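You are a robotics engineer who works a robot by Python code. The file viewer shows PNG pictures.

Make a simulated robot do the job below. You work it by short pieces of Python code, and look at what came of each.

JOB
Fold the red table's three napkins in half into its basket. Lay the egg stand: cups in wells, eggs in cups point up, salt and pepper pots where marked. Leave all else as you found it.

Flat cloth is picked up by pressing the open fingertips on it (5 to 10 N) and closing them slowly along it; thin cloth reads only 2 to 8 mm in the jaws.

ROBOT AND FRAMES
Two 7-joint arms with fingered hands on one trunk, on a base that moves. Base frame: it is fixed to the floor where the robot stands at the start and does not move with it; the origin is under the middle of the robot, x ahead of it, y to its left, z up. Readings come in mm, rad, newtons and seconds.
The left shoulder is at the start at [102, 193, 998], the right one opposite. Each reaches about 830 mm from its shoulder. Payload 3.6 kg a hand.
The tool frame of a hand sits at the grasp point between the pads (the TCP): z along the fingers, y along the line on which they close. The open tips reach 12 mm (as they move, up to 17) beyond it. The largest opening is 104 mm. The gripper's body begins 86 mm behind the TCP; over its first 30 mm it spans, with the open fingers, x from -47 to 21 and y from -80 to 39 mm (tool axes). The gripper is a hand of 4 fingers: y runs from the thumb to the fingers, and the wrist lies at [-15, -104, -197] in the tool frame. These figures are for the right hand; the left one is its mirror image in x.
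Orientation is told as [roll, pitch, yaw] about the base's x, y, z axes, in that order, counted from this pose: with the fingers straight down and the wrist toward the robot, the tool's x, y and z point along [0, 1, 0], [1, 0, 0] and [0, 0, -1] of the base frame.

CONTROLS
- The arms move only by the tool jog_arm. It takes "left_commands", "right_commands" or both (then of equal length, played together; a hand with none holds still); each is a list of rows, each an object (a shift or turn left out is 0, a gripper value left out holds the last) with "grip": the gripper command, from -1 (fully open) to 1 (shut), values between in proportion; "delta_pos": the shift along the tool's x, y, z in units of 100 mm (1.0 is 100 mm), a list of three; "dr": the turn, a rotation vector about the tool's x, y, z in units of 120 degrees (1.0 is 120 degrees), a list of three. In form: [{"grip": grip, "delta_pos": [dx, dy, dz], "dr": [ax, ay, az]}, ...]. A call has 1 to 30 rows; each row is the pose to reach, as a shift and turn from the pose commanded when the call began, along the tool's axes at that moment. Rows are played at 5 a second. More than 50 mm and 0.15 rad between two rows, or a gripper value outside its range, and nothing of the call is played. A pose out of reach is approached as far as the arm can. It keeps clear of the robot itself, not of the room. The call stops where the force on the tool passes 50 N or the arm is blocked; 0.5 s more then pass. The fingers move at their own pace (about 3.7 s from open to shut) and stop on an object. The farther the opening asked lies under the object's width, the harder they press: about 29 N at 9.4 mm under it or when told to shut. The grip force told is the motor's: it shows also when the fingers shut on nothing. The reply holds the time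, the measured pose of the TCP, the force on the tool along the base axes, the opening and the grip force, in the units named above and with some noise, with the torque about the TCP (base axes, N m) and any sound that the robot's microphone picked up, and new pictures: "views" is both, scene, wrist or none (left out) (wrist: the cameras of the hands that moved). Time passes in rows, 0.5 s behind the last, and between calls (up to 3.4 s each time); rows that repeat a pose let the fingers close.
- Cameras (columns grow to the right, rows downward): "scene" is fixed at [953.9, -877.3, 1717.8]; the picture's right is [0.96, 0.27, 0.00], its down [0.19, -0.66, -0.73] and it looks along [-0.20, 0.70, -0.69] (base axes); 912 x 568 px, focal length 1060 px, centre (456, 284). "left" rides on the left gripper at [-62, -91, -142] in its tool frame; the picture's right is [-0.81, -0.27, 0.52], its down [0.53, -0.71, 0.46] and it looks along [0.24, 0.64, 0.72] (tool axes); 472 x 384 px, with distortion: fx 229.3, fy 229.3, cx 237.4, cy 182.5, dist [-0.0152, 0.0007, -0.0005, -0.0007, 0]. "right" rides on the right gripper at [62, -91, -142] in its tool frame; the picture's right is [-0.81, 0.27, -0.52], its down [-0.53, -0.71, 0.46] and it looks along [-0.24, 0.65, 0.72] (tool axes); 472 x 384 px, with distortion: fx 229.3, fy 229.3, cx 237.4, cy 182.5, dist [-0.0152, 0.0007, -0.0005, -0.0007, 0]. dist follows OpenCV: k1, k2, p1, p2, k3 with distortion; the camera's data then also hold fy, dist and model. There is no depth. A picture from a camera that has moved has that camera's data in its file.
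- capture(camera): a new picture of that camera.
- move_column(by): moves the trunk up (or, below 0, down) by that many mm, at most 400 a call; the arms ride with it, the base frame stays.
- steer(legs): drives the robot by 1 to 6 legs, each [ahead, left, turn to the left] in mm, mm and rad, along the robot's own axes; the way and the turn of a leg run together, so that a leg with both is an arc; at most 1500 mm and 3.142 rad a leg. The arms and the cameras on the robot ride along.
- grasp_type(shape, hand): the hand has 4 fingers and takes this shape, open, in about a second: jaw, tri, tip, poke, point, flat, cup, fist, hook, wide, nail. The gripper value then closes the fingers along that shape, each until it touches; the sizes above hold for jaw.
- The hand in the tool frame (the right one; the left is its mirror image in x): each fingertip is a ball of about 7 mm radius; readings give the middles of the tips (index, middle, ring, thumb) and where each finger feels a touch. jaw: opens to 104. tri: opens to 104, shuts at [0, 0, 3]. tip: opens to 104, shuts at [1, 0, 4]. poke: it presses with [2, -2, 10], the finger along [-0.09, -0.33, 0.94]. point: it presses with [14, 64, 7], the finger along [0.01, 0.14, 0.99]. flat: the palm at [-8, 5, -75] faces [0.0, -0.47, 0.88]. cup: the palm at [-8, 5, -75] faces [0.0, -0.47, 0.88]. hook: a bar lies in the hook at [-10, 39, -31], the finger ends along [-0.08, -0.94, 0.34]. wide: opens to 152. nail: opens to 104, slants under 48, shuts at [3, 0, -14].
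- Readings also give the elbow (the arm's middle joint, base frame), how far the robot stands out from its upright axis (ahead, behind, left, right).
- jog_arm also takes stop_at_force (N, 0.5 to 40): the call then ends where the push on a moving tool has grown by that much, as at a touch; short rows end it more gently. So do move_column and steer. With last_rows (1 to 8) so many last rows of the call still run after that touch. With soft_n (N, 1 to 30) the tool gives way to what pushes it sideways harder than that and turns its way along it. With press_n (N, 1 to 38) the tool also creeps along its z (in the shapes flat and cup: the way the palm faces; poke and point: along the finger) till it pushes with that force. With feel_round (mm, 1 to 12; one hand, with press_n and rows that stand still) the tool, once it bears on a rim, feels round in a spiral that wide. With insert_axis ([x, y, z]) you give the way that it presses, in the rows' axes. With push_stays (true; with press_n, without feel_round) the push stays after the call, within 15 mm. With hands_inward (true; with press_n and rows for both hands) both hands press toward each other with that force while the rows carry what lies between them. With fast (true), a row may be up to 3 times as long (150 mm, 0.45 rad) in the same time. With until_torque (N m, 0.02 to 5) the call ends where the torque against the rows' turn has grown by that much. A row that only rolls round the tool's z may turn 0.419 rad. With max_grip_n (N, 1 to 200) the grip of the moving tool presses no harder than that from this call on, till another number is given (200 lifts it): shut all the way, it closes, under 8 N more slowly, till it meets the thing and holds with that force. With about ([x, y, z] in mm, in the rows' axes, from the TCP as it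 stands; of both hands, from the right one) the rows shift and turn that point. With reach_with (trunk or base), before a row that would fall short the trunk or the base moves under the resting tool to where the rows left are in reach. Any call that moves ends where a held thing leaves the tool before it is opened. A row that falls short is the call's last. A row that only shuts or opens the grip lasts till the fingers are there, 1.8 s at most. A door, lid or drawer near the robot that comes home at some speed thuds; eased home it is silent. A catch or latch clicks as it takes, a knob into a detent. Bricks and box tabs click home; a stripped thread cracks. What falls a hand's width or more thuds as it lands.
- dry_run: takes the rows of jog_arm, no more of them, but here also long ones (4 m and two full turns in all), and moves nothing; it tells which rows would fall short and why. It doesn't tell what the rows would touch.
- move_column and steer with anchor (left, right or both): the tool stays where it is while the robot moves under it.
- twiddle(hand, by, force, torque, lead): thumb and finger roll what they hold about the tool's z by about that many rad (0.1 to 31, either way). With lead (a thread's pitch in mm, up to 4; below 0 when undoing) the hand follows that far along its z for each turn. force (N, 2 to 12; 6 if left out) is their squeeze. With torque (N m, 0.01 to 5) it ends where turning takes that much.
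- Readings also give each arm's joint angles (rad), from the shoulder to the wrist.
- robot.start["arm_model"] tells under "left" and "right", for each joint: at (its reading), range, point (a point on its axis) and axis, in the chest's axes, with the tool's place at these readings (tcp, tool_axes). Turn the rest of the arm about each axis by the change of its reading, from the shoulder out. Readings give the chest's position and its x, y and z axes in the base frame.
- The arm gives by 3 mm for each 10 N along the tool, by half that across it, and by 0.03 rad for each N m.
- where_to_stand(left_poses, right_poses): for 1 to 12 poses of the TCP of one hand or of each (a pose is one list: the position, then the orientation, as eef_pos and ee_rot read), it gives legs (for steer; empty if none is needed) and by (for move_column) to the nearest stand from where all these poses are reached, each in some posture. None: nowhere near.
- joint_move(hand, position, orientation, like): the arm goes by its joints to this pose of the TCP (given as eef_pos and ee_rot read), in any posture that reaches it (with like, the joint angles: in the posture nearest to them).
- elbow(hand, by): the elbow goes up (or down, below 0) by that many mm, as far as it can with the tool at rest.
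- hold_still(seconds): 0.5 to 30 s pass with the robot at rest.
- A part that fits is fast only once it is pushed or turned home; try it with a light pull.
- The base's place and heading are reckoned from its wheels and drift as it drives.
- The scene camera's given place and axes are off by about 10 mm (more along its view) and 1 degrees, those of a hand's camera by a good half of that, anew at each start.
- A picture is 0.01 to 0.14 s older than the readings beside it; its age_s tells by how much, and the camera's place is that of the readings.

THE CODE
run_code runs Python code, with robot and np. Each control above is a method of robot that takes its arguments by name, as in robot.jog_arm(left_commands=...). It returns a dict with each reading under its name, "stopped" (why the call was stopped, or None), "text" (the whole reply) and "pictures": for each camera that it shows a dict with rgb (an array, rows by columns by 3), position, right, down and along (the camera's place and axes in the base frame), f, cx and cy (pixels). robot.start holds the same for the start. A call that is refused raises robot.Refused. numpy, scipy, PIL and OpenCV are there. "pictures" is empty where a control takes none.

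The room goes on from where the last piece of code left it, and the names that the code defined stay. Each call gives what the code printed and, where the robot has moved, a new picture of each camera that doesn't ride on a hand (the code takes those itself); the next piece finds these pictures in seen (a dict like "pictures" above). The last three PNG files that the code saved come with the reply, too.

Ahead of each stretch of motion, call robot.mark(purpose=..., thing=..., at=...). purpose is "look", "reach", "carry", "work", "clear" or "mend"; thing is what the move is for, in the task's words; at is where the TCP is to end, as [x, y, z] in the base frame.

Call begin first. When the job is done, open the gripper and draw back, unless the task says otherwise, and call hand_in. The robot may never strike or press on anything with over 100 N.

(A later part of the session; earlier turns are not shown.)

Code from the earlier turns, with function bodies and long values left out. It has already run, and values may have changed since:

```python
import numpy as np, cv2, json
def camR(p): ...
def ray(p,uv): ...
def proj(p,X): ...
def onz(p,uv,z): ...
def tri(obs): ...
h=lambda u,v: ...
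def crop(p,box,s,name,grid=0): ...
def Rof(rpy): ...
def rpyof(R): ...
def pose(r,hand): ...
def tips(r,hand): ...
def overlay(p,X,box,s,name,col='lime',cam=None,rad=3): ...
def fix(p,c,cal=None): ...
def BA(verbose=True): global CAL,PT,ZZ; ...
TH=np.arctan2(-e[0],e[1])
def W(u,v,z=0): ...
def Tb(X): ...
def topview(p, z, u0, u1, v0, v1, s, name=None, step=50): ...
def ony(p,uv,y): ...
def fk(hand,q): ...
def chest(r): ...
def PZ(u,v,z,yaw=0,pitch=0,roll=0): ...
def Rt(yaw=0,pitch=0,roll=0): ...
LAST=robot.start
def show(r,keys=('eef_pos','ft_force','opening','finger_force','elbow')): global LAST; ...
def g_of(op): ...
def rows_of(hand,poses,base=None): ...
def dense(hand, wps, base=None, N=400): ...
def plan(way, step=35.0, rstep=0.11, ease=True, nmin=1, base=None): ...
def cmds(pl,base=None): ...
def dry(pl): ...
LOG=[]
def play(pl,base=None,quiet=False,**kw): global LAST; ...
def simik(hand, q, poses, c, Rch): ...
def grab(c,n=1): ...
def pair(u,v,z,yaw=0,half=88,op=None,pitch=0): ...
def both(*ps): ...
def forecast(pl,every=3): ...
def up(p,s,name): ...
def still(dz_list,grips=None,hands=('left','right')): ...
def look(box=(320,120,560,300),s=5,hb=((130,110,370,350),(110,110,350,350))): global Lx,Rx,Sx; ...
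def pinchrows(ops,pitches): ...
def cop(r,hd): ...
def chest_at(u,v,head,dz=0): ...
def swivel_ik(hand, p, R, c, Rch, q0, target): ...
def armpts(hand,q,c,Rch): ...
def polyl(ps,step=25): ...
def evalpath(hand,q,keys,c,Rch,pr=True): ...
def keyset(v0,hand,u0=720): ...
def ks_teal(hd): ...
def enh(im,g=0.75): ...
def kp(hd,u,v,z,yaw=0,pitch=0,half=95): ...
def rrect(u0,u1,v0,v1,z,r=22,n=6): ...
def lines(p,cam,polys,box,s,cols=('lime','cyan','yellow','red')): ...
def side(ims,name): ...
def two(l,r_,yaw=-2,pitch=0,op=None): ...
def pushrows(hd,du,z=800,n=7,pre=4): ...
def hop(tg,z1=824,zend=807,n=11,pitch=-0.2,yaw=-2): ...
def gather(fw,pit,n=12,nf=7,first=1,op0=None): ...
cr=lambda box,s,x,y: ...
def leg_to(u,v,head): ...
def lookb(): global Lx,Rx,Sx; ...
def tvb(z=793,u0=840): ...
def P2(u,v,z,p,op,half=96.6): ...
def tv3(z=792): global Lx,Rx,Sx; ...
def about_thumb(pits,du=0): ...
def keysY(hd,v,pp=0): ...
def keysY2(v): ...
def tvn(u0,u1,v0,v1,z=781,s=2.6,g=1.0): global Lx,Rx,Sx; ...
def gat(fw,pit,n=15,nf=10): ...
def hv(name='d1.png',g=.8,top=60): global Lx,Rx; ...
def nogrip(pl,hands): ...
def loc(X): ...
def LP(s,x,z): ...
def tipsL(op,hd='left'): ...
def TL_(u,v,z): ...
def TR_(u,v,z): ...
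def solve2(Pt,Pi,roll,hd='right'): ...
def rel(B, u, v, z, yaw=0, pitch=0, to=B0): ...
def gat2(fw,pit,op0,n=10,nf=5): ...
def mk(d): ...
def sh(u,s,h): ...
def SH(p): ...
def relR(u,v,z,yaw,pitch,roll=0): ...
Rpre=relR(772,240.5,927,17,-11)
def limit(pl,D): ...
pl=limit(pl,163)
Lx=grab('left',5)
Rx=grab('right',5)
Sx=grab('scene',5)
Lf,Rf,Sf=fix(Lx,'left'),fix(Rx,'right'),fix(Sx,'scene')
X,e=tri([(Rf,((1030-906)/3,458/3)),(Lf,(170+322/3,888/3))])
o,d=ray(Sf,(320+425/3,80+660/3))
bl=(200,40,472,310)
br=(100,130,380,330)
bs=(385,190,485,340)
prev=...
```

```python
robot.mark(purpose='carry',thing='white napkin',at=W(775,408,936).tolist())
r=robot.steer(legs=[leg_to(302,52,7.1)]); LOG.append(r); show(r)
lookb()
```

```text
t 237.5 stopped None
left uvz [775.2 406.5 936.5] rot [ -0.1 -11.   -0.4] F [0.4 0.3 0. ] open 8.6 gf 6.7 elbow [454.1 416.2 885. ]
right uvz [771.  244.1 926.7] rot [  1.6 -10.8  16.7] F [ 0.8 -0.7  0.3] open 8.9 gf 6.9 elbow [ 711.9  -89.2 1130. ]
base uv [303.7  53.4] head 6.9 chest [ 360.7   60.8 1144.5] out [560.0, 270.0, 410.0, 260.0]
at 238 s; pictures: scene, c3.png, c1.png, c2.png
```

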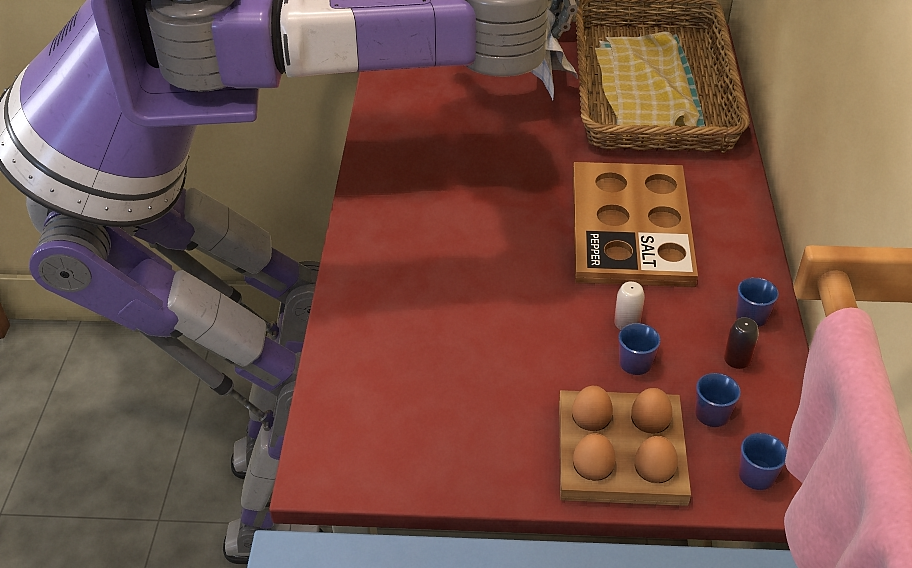

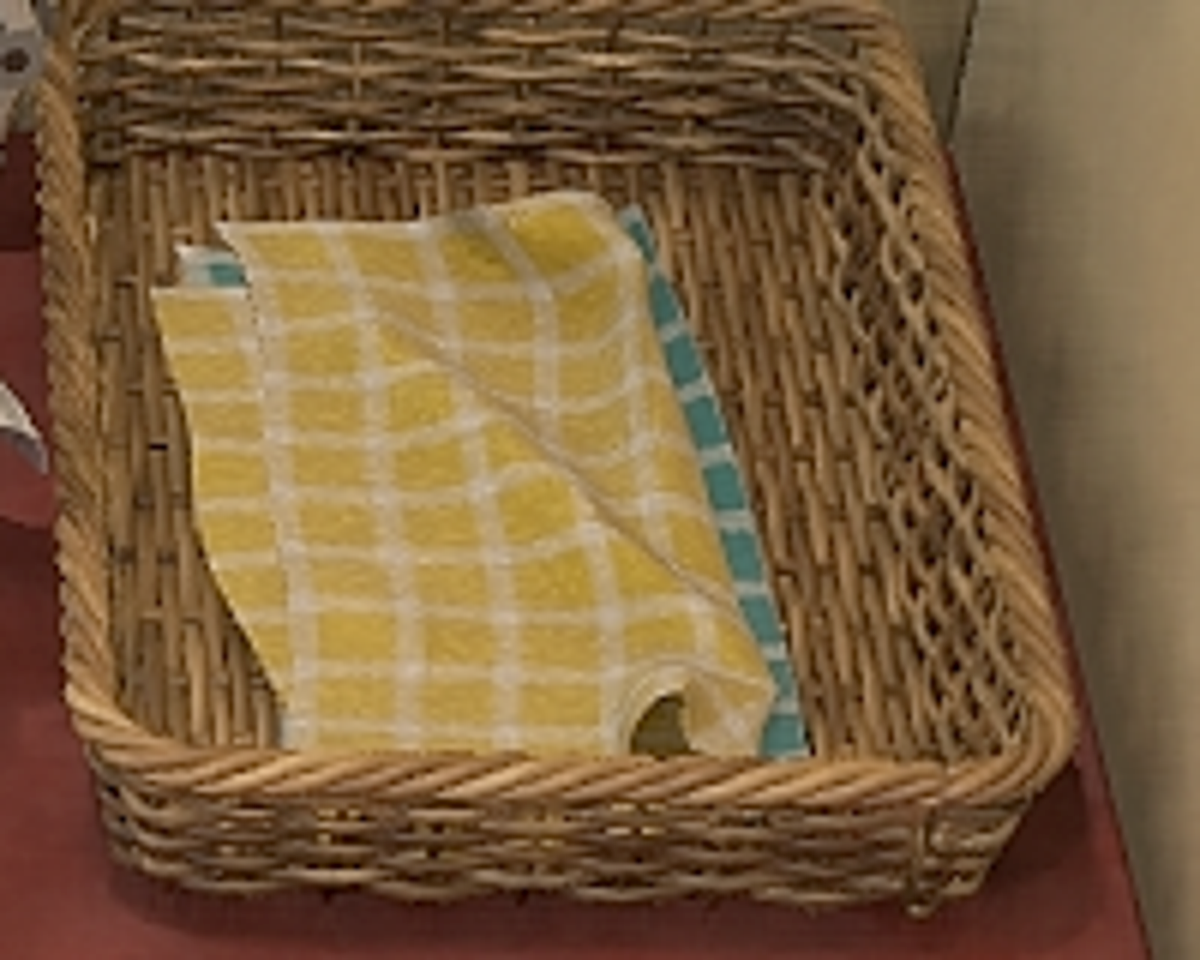

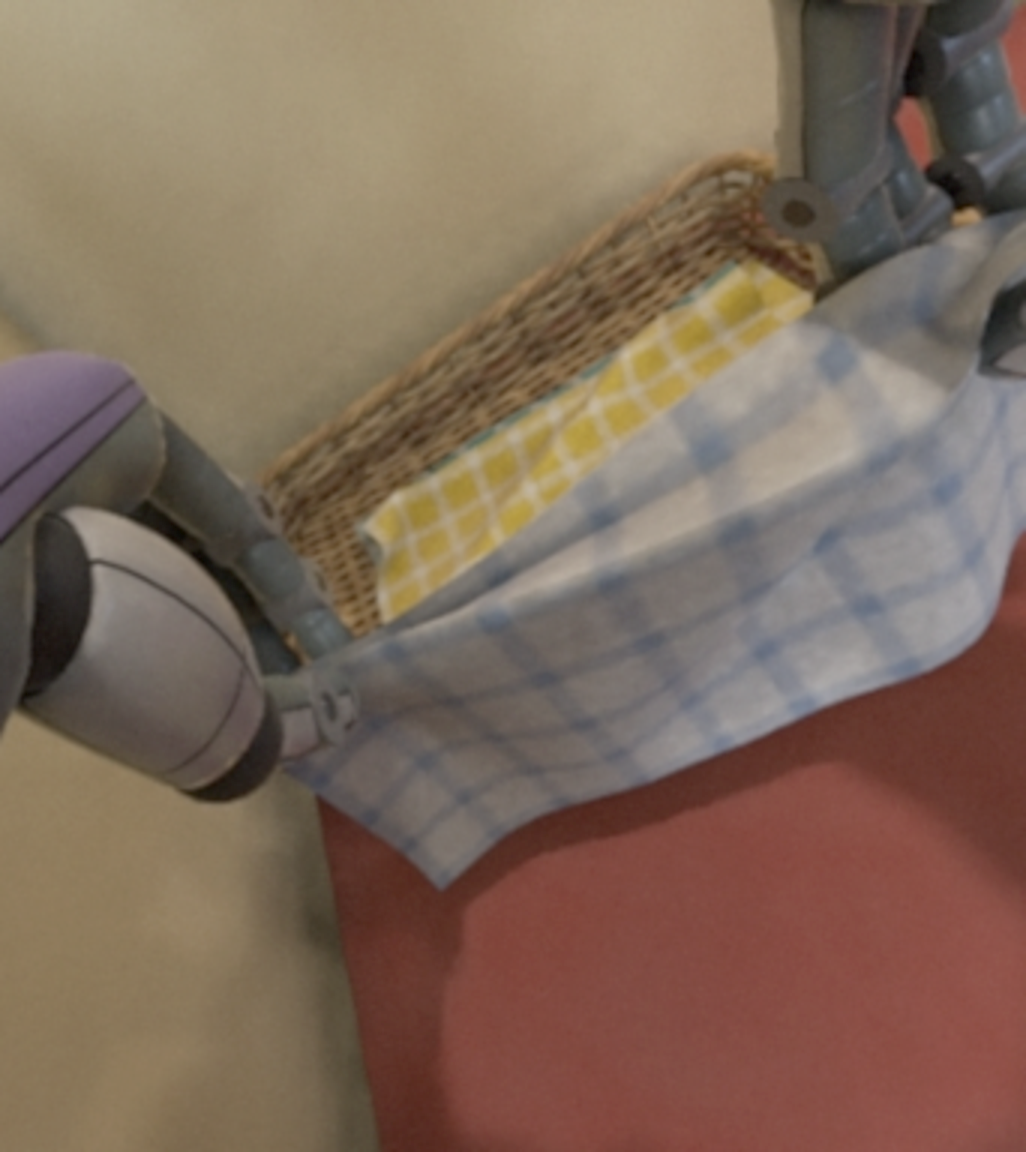

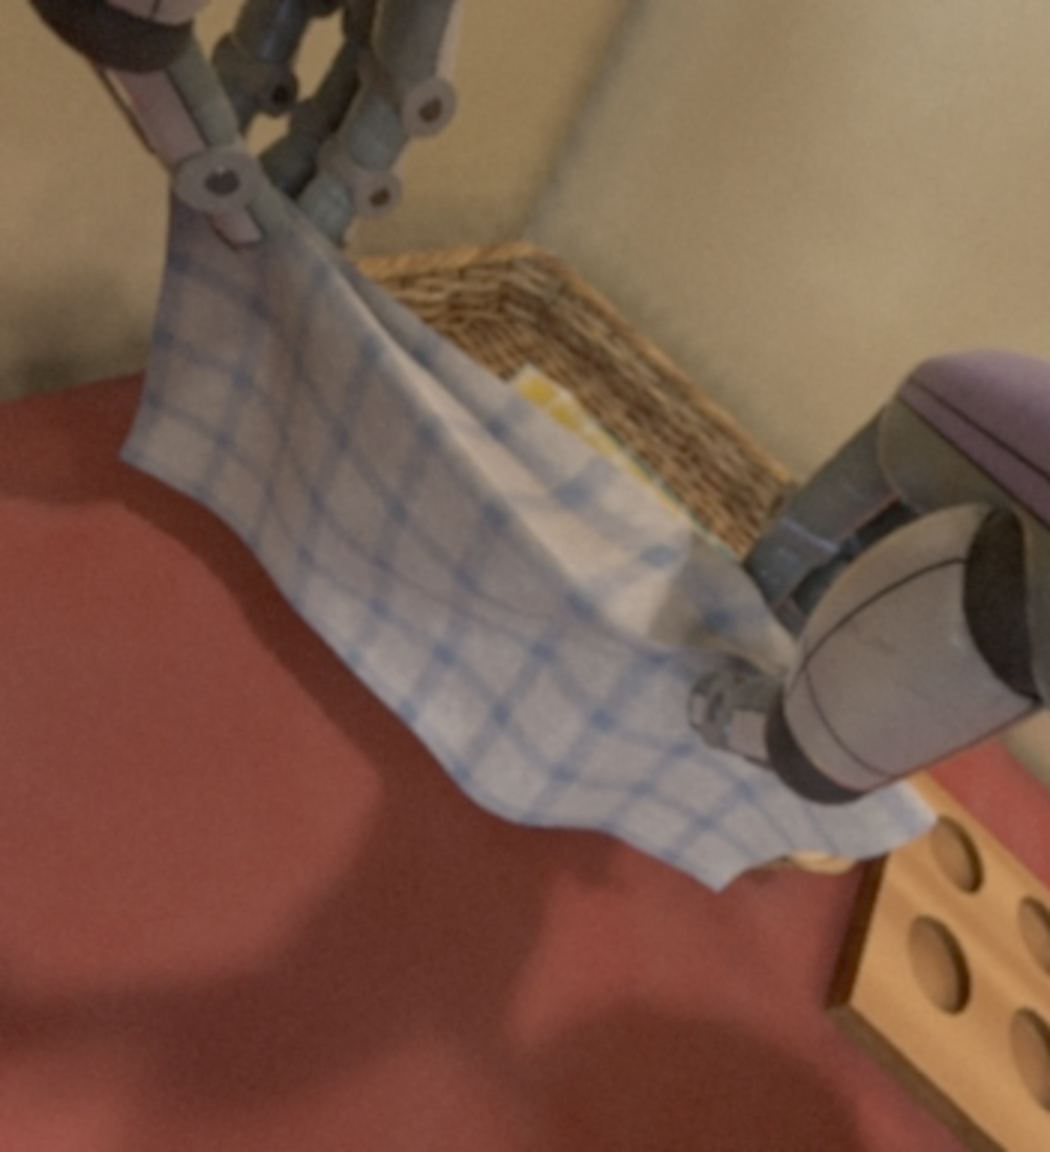

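```python
KL=[(766,406,912,0,-11),(778,406,896,0,-11),(840,406,884,0,-9),(912,406,874,0,-8),(960,406,853,0,-8),(985,406,836,0,-8),(994,406,829,0,-8)]
KR=[(757,244,894,17,-11),(765,244,871,17,-11),(825,244,867,16,-9),(896,244,864,15,-8),(944,244,848,15,-8),(967,244,833,15,-8),(976,244,826,15,-8)]
way={hd:[(W(*k[:3]),Rt(*k[3:]),None) for k in K] for hd,K in(('left',KL),('right',KR))}
pl=limit(nogrip(plan(way,step=18,rstep=.06),('left','right')),163.5)
dry(pl); forecast(pl,2)
```

```text
dry: 18 rows every row is in reach
left fingertips at the last pose, as now bent (base frame): [[882.0, 624.0, 827.0], [879.0, 641.0, 827.0], [870.0, 656.0, 828.0], [865.0, 626.0, 827.0]]
right fingertips at the last pose, as now bent (base frame): [[898.0, 476.0, 824.0], [907.0, 462.0, 824.0], [911.0, 446.0, 827.0], [887.0, 465.0, 824.0]]
left elbow [[446, 414, 881], [429, 406, 870], [442, 401, 872], [471, 398, 882], [498, 394, 893], [524, 388, 907], [546, 380, 921], [566, 372, 935], [582, 364, 949], [585, 363, 952]] err 0.2 q [1.36, 0.27, -0.09, 1.04, 0.4, -1.1, -0.19]
right elbow [[712, -88, 1125], [710, -85, 1106], [710, -88, 1099], [710, -91, 1101], [710, -90, 1101], [709, -84, 1101], [707, -74, 1096], [703, -59, 1087], [696, -41, 1076], [694, -37, 1074]] err 0.2 q [1.92, -0.09, -1.74, 0.85, -2.34, 0.88, -1.98]
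at 238 s; pictures: scene
```

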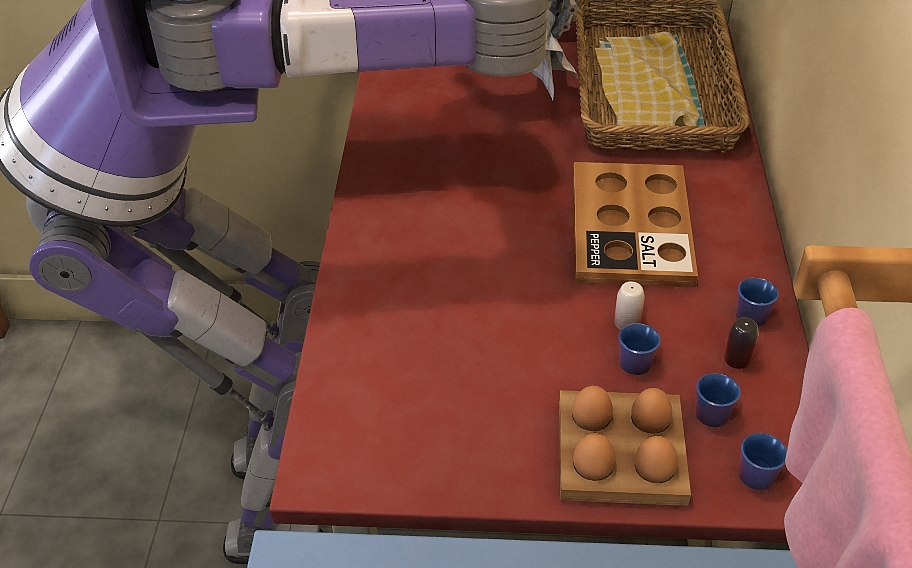

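```python
robot.mark(purpose='work',thing='white napkin',at=W(994,406,829).tolist())
r=play(pl)
tv3(802)
```

```text
t 241.8 stopped None
left uvz [994.5 406.2 828.6] rot [-0.  -7.9 -0. ] F [-0.5 -0.3  0.1] open 8.6 gf 7.1 elbow [585.8 365.  953. ]
right uvz [976.4 245.2 825.9] rot [ 1.2 -8.  14.9] F [ 0.8 -0.8  0.7] open 8.9 gf 6.6 elbow [ 693.7  -36.5 1067. ]
base uv [303.8  53.6] head 6.9 chest [ 361.1   61.6 1144.4] out [780.0, 270.0, 360.0, 260.0]
  > left joints allow a turn about the tool's z of: [0.698, -0.698]
  > right joints allow a turn about the tool's z of: [0.524, -0.524]
at 242 s; pictures: scene, c1.png, c2.png, c3.png
```

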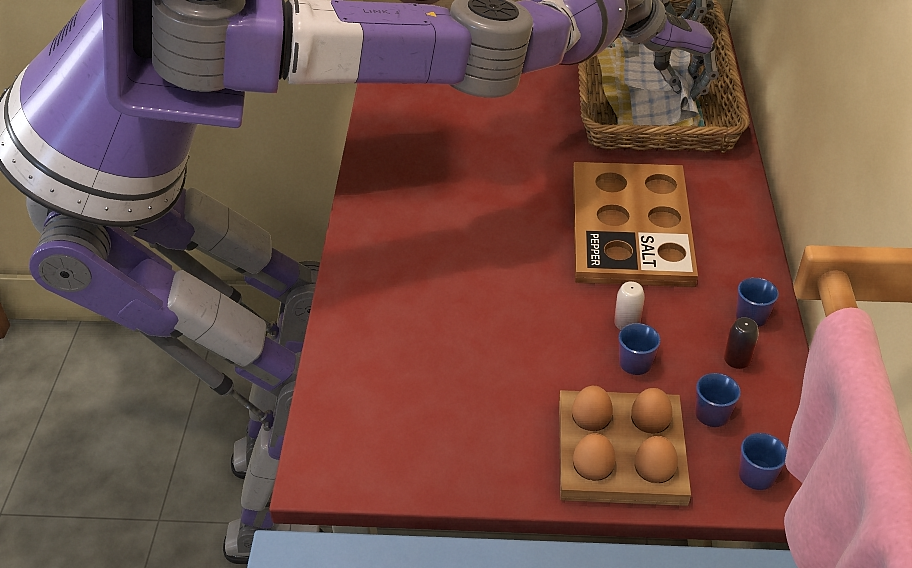

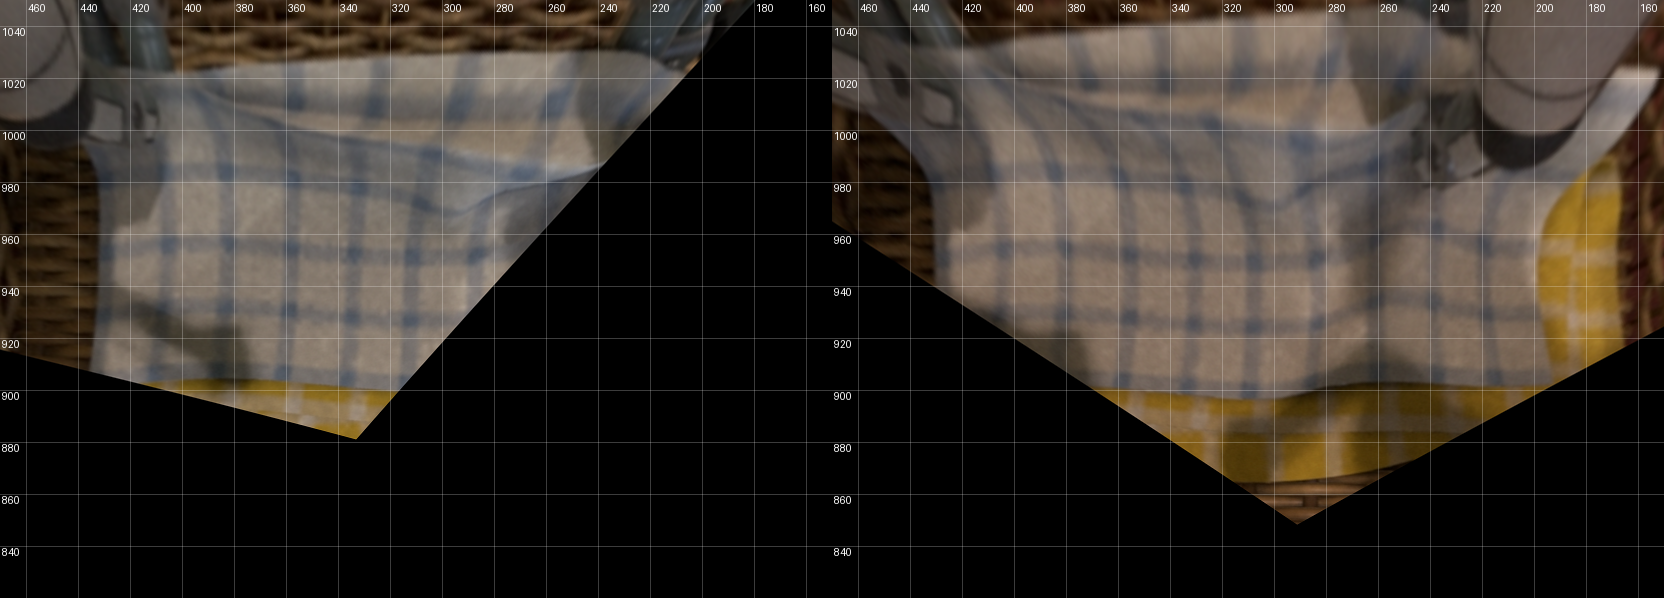

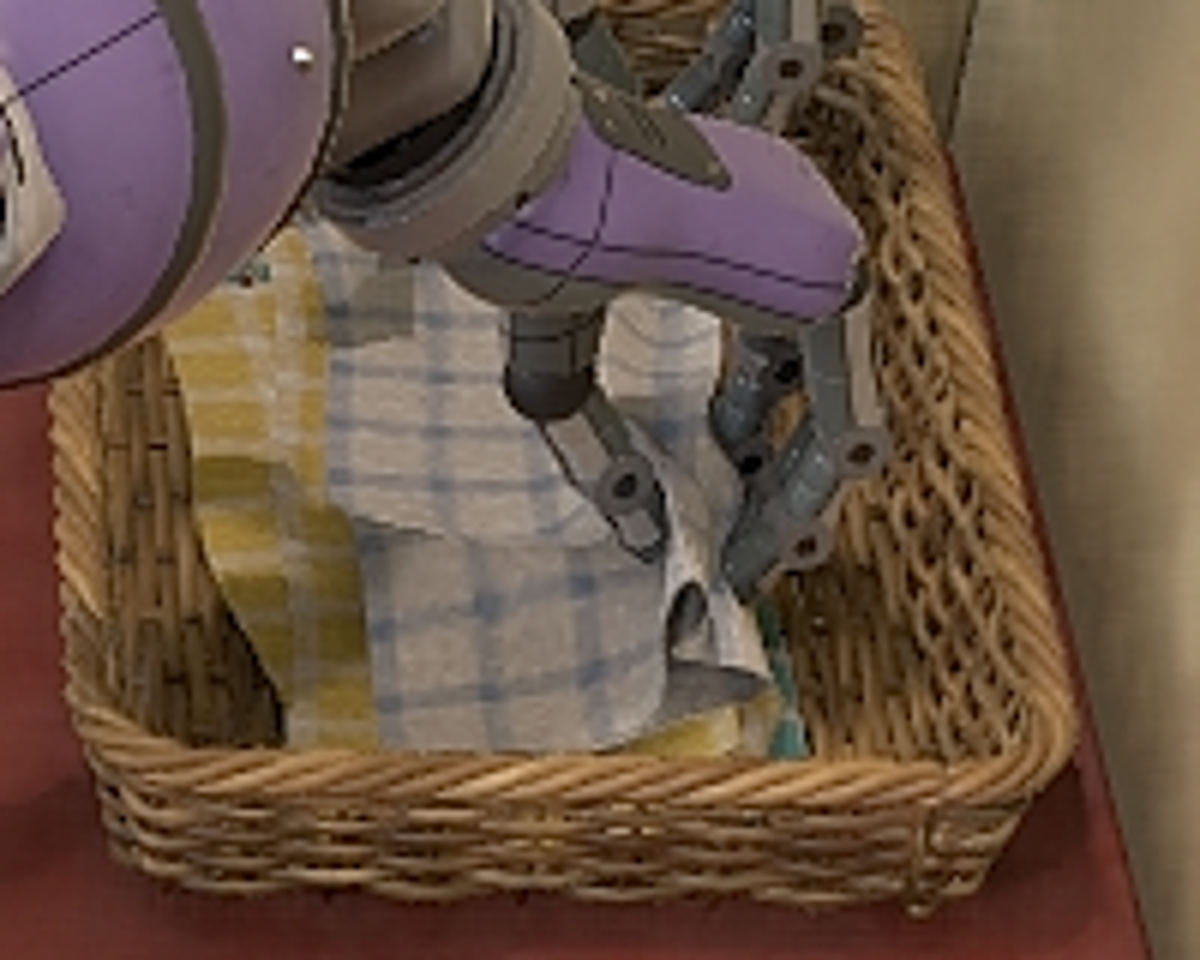

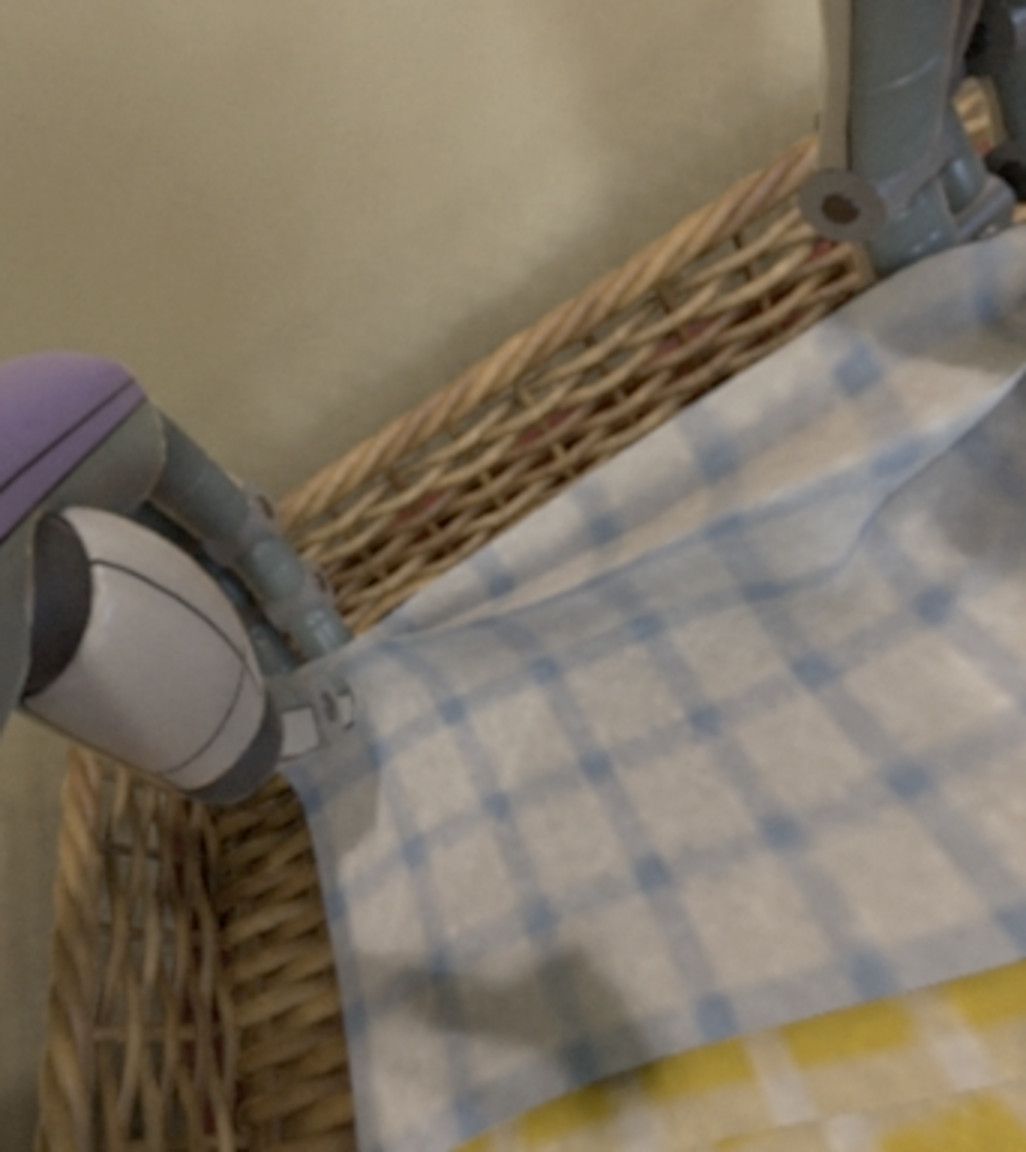

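```python
robot.mark(purpose='clear',thing='white napkin',at=W(1005,406,830).tolist())
rl=[(W(994.5+d,406,828.6),Rt(0,-8),g_of(o)) for d,o in[(2,16),(5,20),(8,25),(10.5,28),(11,28)]]
rr=[(W(976.4+d,245+dv,826),Rt(15+y,-8,ro),g_of(o)) for d,dv,y,ro,o in[(2,0,.5,1,17),(6,0,1,2,23),(10,0,2,4,29),(14,-1,3,6,35),(17,-2,4,7,38)]]
pl={'left':rl,'right':rr}
dry(pl)
```

```text
dry: 5 rows every row is in reach
left fingertips at the last pose, as now bent (base frame): [[893.0, 627.0, 827.0], [890.0, 643.0, 827.0], [880.0, 659.0, 828.0], [875.0, 629.0, 827.0]]
right fingertips at the last pose, as now bent (base frame): [[914.0, 479.0, 825.0], [924.0, 465.0, 823.0], [930.0, 449.0, 824.0], [904.0, 466.0, 824.0]]
at 242 s; pictures: scene
```

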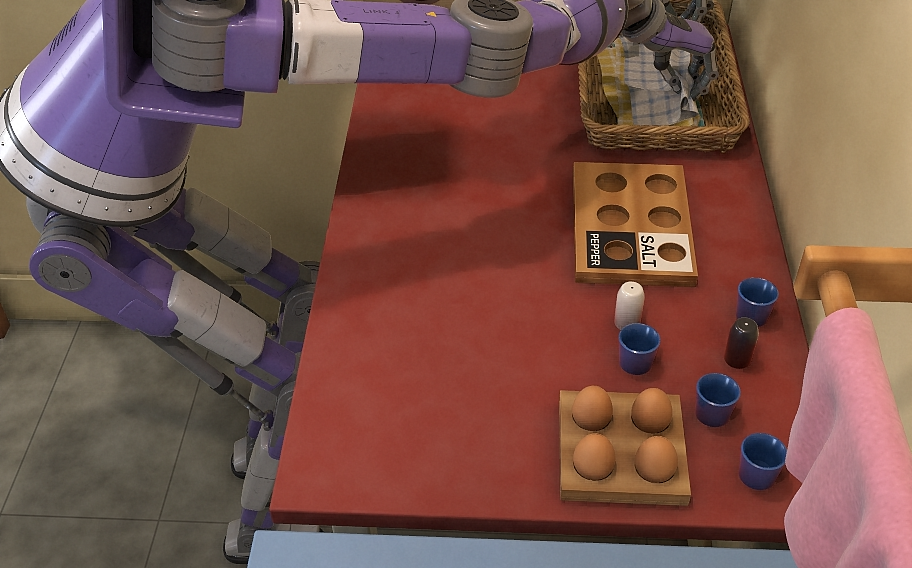

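```python
r=play(pl)
tv3(802)
```

```text
t 243.4 stopped None
left uvz [1005.   406.3  829.3] rot [-0. -8. -0.] F [ 0.2 -0.  -0.6] open 26.5 gf 0.0 elbow [594.3 361.9 963. ]
right uvz [993.4 242.7 825.7] rot [ 8.  -6.8 19.5] F [ 0.6 -0.5  0.6] open 35.1 gf 0.1 elbow [ 695.8  -49.3 1061. ]
base uv [303.9  53.5] head 6.9 chest [ 361.    61.6 1144.4] out [800.0, 270.0, 360.0, 260.0]
  > left joints allow a turn about the tool's z of: [0.524, -1.047]
  > right joints allow a turn about the tool's z of: [0.524, -0.349]
at 244 s; pictures: scene, c1.png, c2.png, c3.png
```

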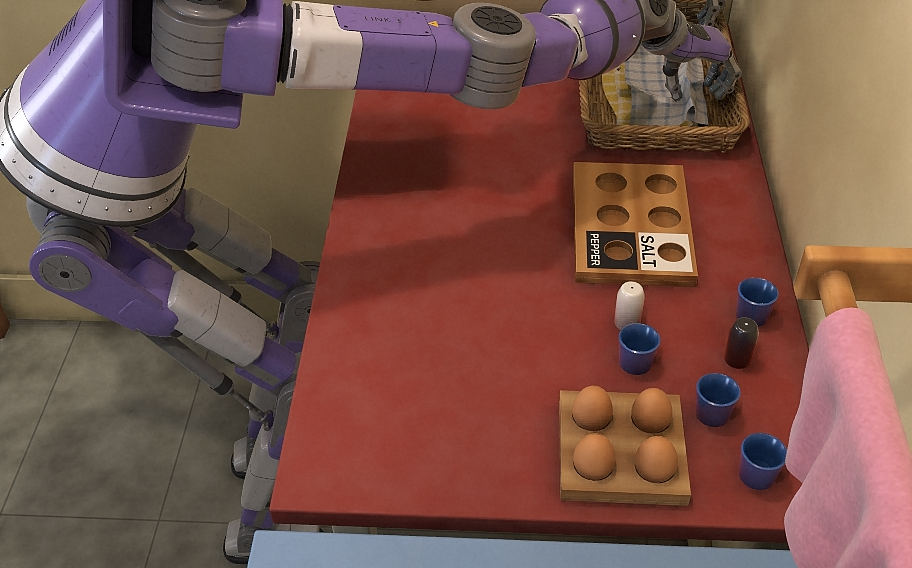

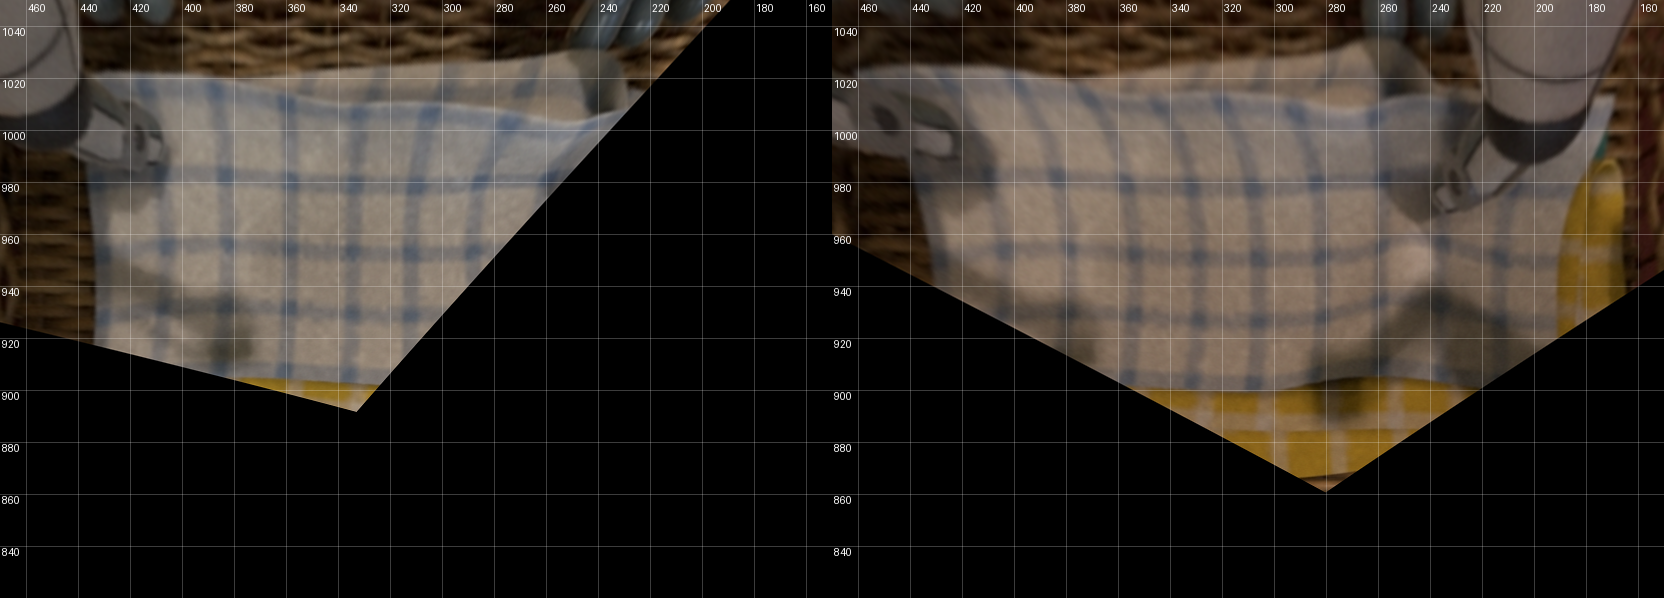

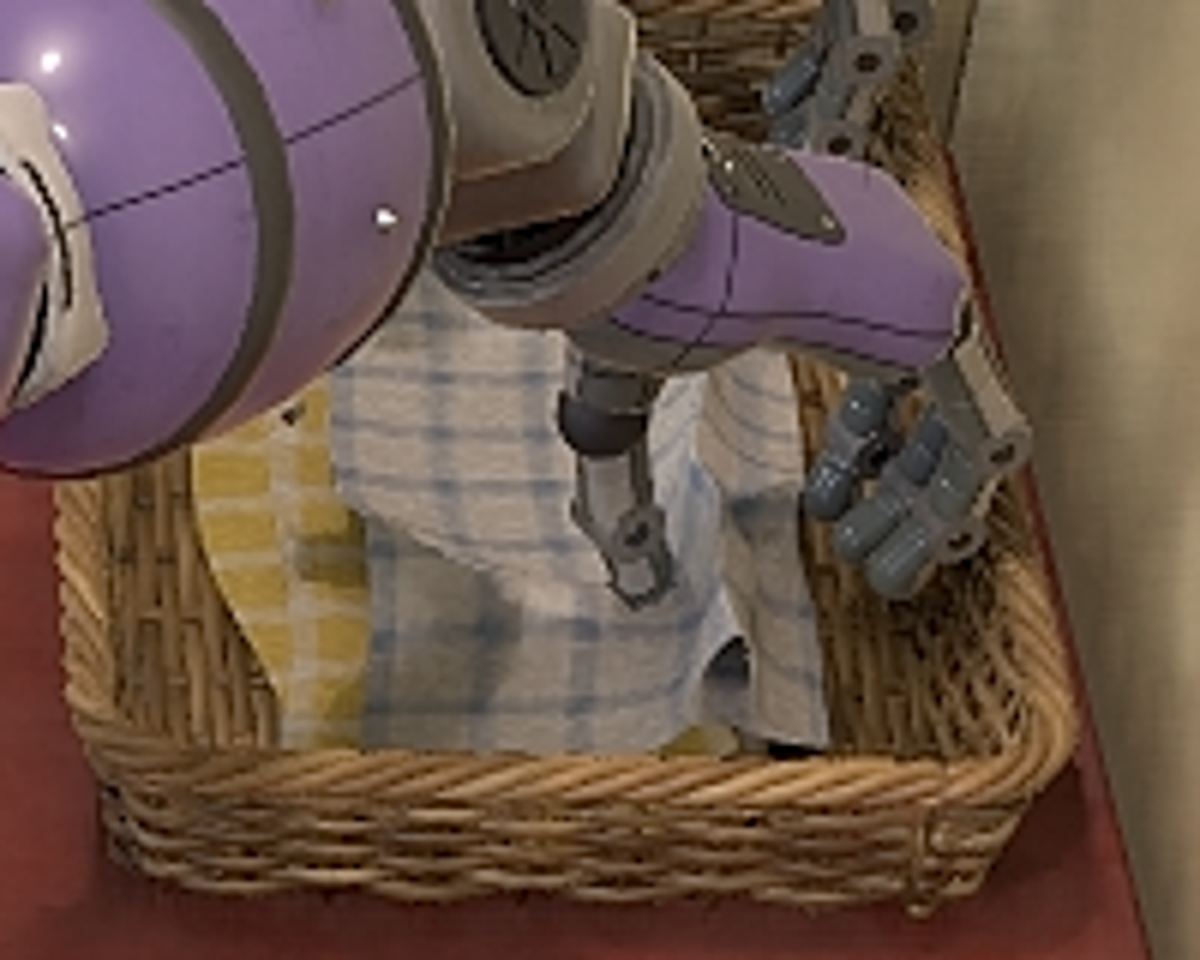

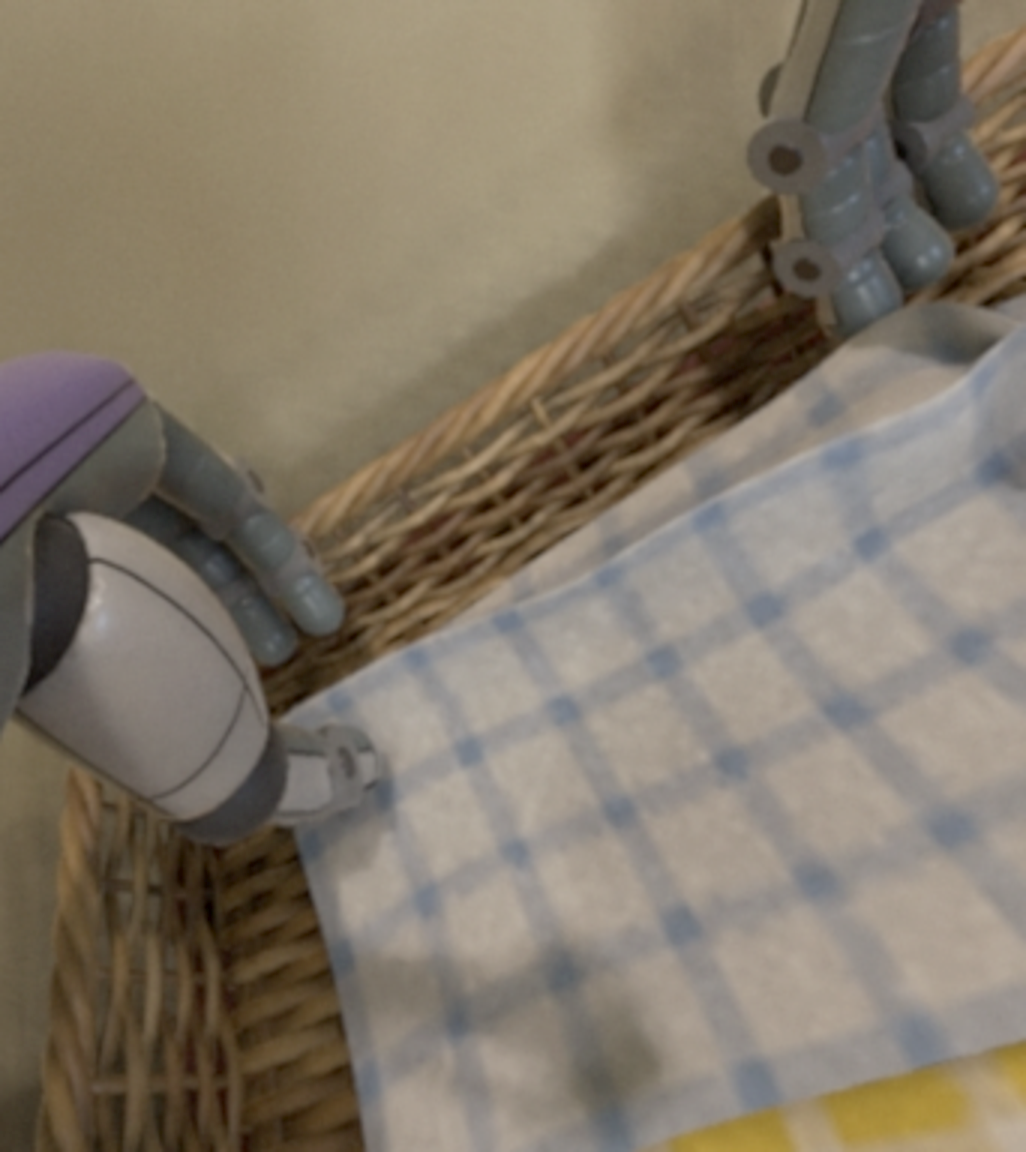

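```python
robot.mark(purpose='clear',thing='white napkin',at=W(830,215,955).tolist())
way={'left':[(W(1003,405,858),Rt(0,-8),g_of(34)),(W(940,398,925),Rt(0,-6),g_of(45)),(W(820,385,955),Rt(-5,-2),g_of(60))],
     'right':[(W(990,241,856),Rt(19,-7,6),g_of(42)),(W(935,228,925),Rt(15,-5,2),g_of(55)),(W(830,200,955),Rt(10,-2),g_of(66))]}
pl=plan(way,step=30,rstep=.08)
dry(pl); forecast(pl,2)
```

```text
dry: 10 rows every row is in reach
left fingertips at the last pose, as now bent (base frame): [[729.0, 563.0, 951.0], [726.0, 580.0, 951.0], [725.0, 597.0, 955.0], [685.0, 563.0, 950.0]]
right fingertips at the last pose, as now bent (base frame): [[782.0, 404.0, 952.0], [789.0, 388.0, 952.0], [796.0, 373.0, 956.0], [736.0, 377.0, 952.0]]
left elbow [[596, 364, 966], [590, 373, 964], [572, 386, 950], [552, 399, 937], [532, 408, 926], [528, 409, 924]] err 0.1 q [1.17, 0.43, 0.04, 1.94, 0.59, -1.87, -0.0]
right elbow [[699, -53, 1070], [708, -74, 1102], [713, -94, 1125], [714, -111, 1140], [714, -122, 1147], [714, -124, 1148]] err 0.2 q [2.15, 0.2, -1.57, 1.72, -2.21, 1.5, -1.65]
at 244 s; pictures: scene
```

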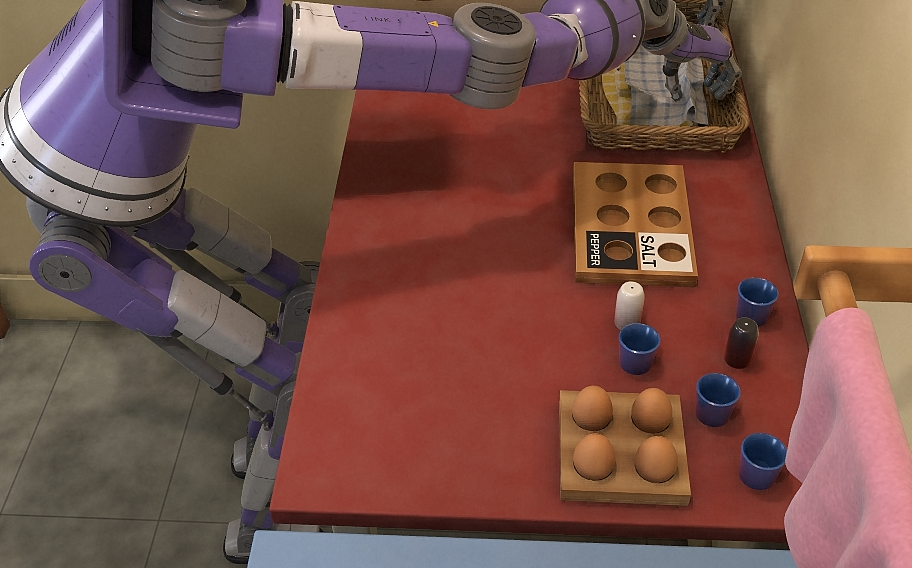

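```python
r=play(pl)
tv3(802)
L4,R4,S4=Lx,Rx,Sx
side([enh(crop(Lx,(170,40,440,260),3,None),.75),enh(crop(Rx,(40,40,310,260),3,None),.75)],'c3.png')
```

```text
t 246.1 stopped None
left uvz [819.6 385.4 954. ] rot [ 0.  -2.  -4.9] F [-0.  -0.2 -0.5] open 58.6 gf 0.1 elbow [525.9 411.3 924. ]
right uvz [830.  199.1 955.6] rot [ 0.1 -2.  10.3] F [ 0.9 -0.3  0.4] open 67.5 gf 0.1 elbow [ 713.7 -124.6 1151. ]
base uv [303.9  53.5] head 6.9 chest [ 361.    61.6 1144.9] out [620.0, 270.0, 390.0, 280.0]
  > left joints allow a turn about the tool's z of: [3.142, -0.698]
  > right joints allow a turn about the tool's z of: [1.571, -1.047]
at 246 s; pictures: scene, c1.png, c2.png, c3.png
```

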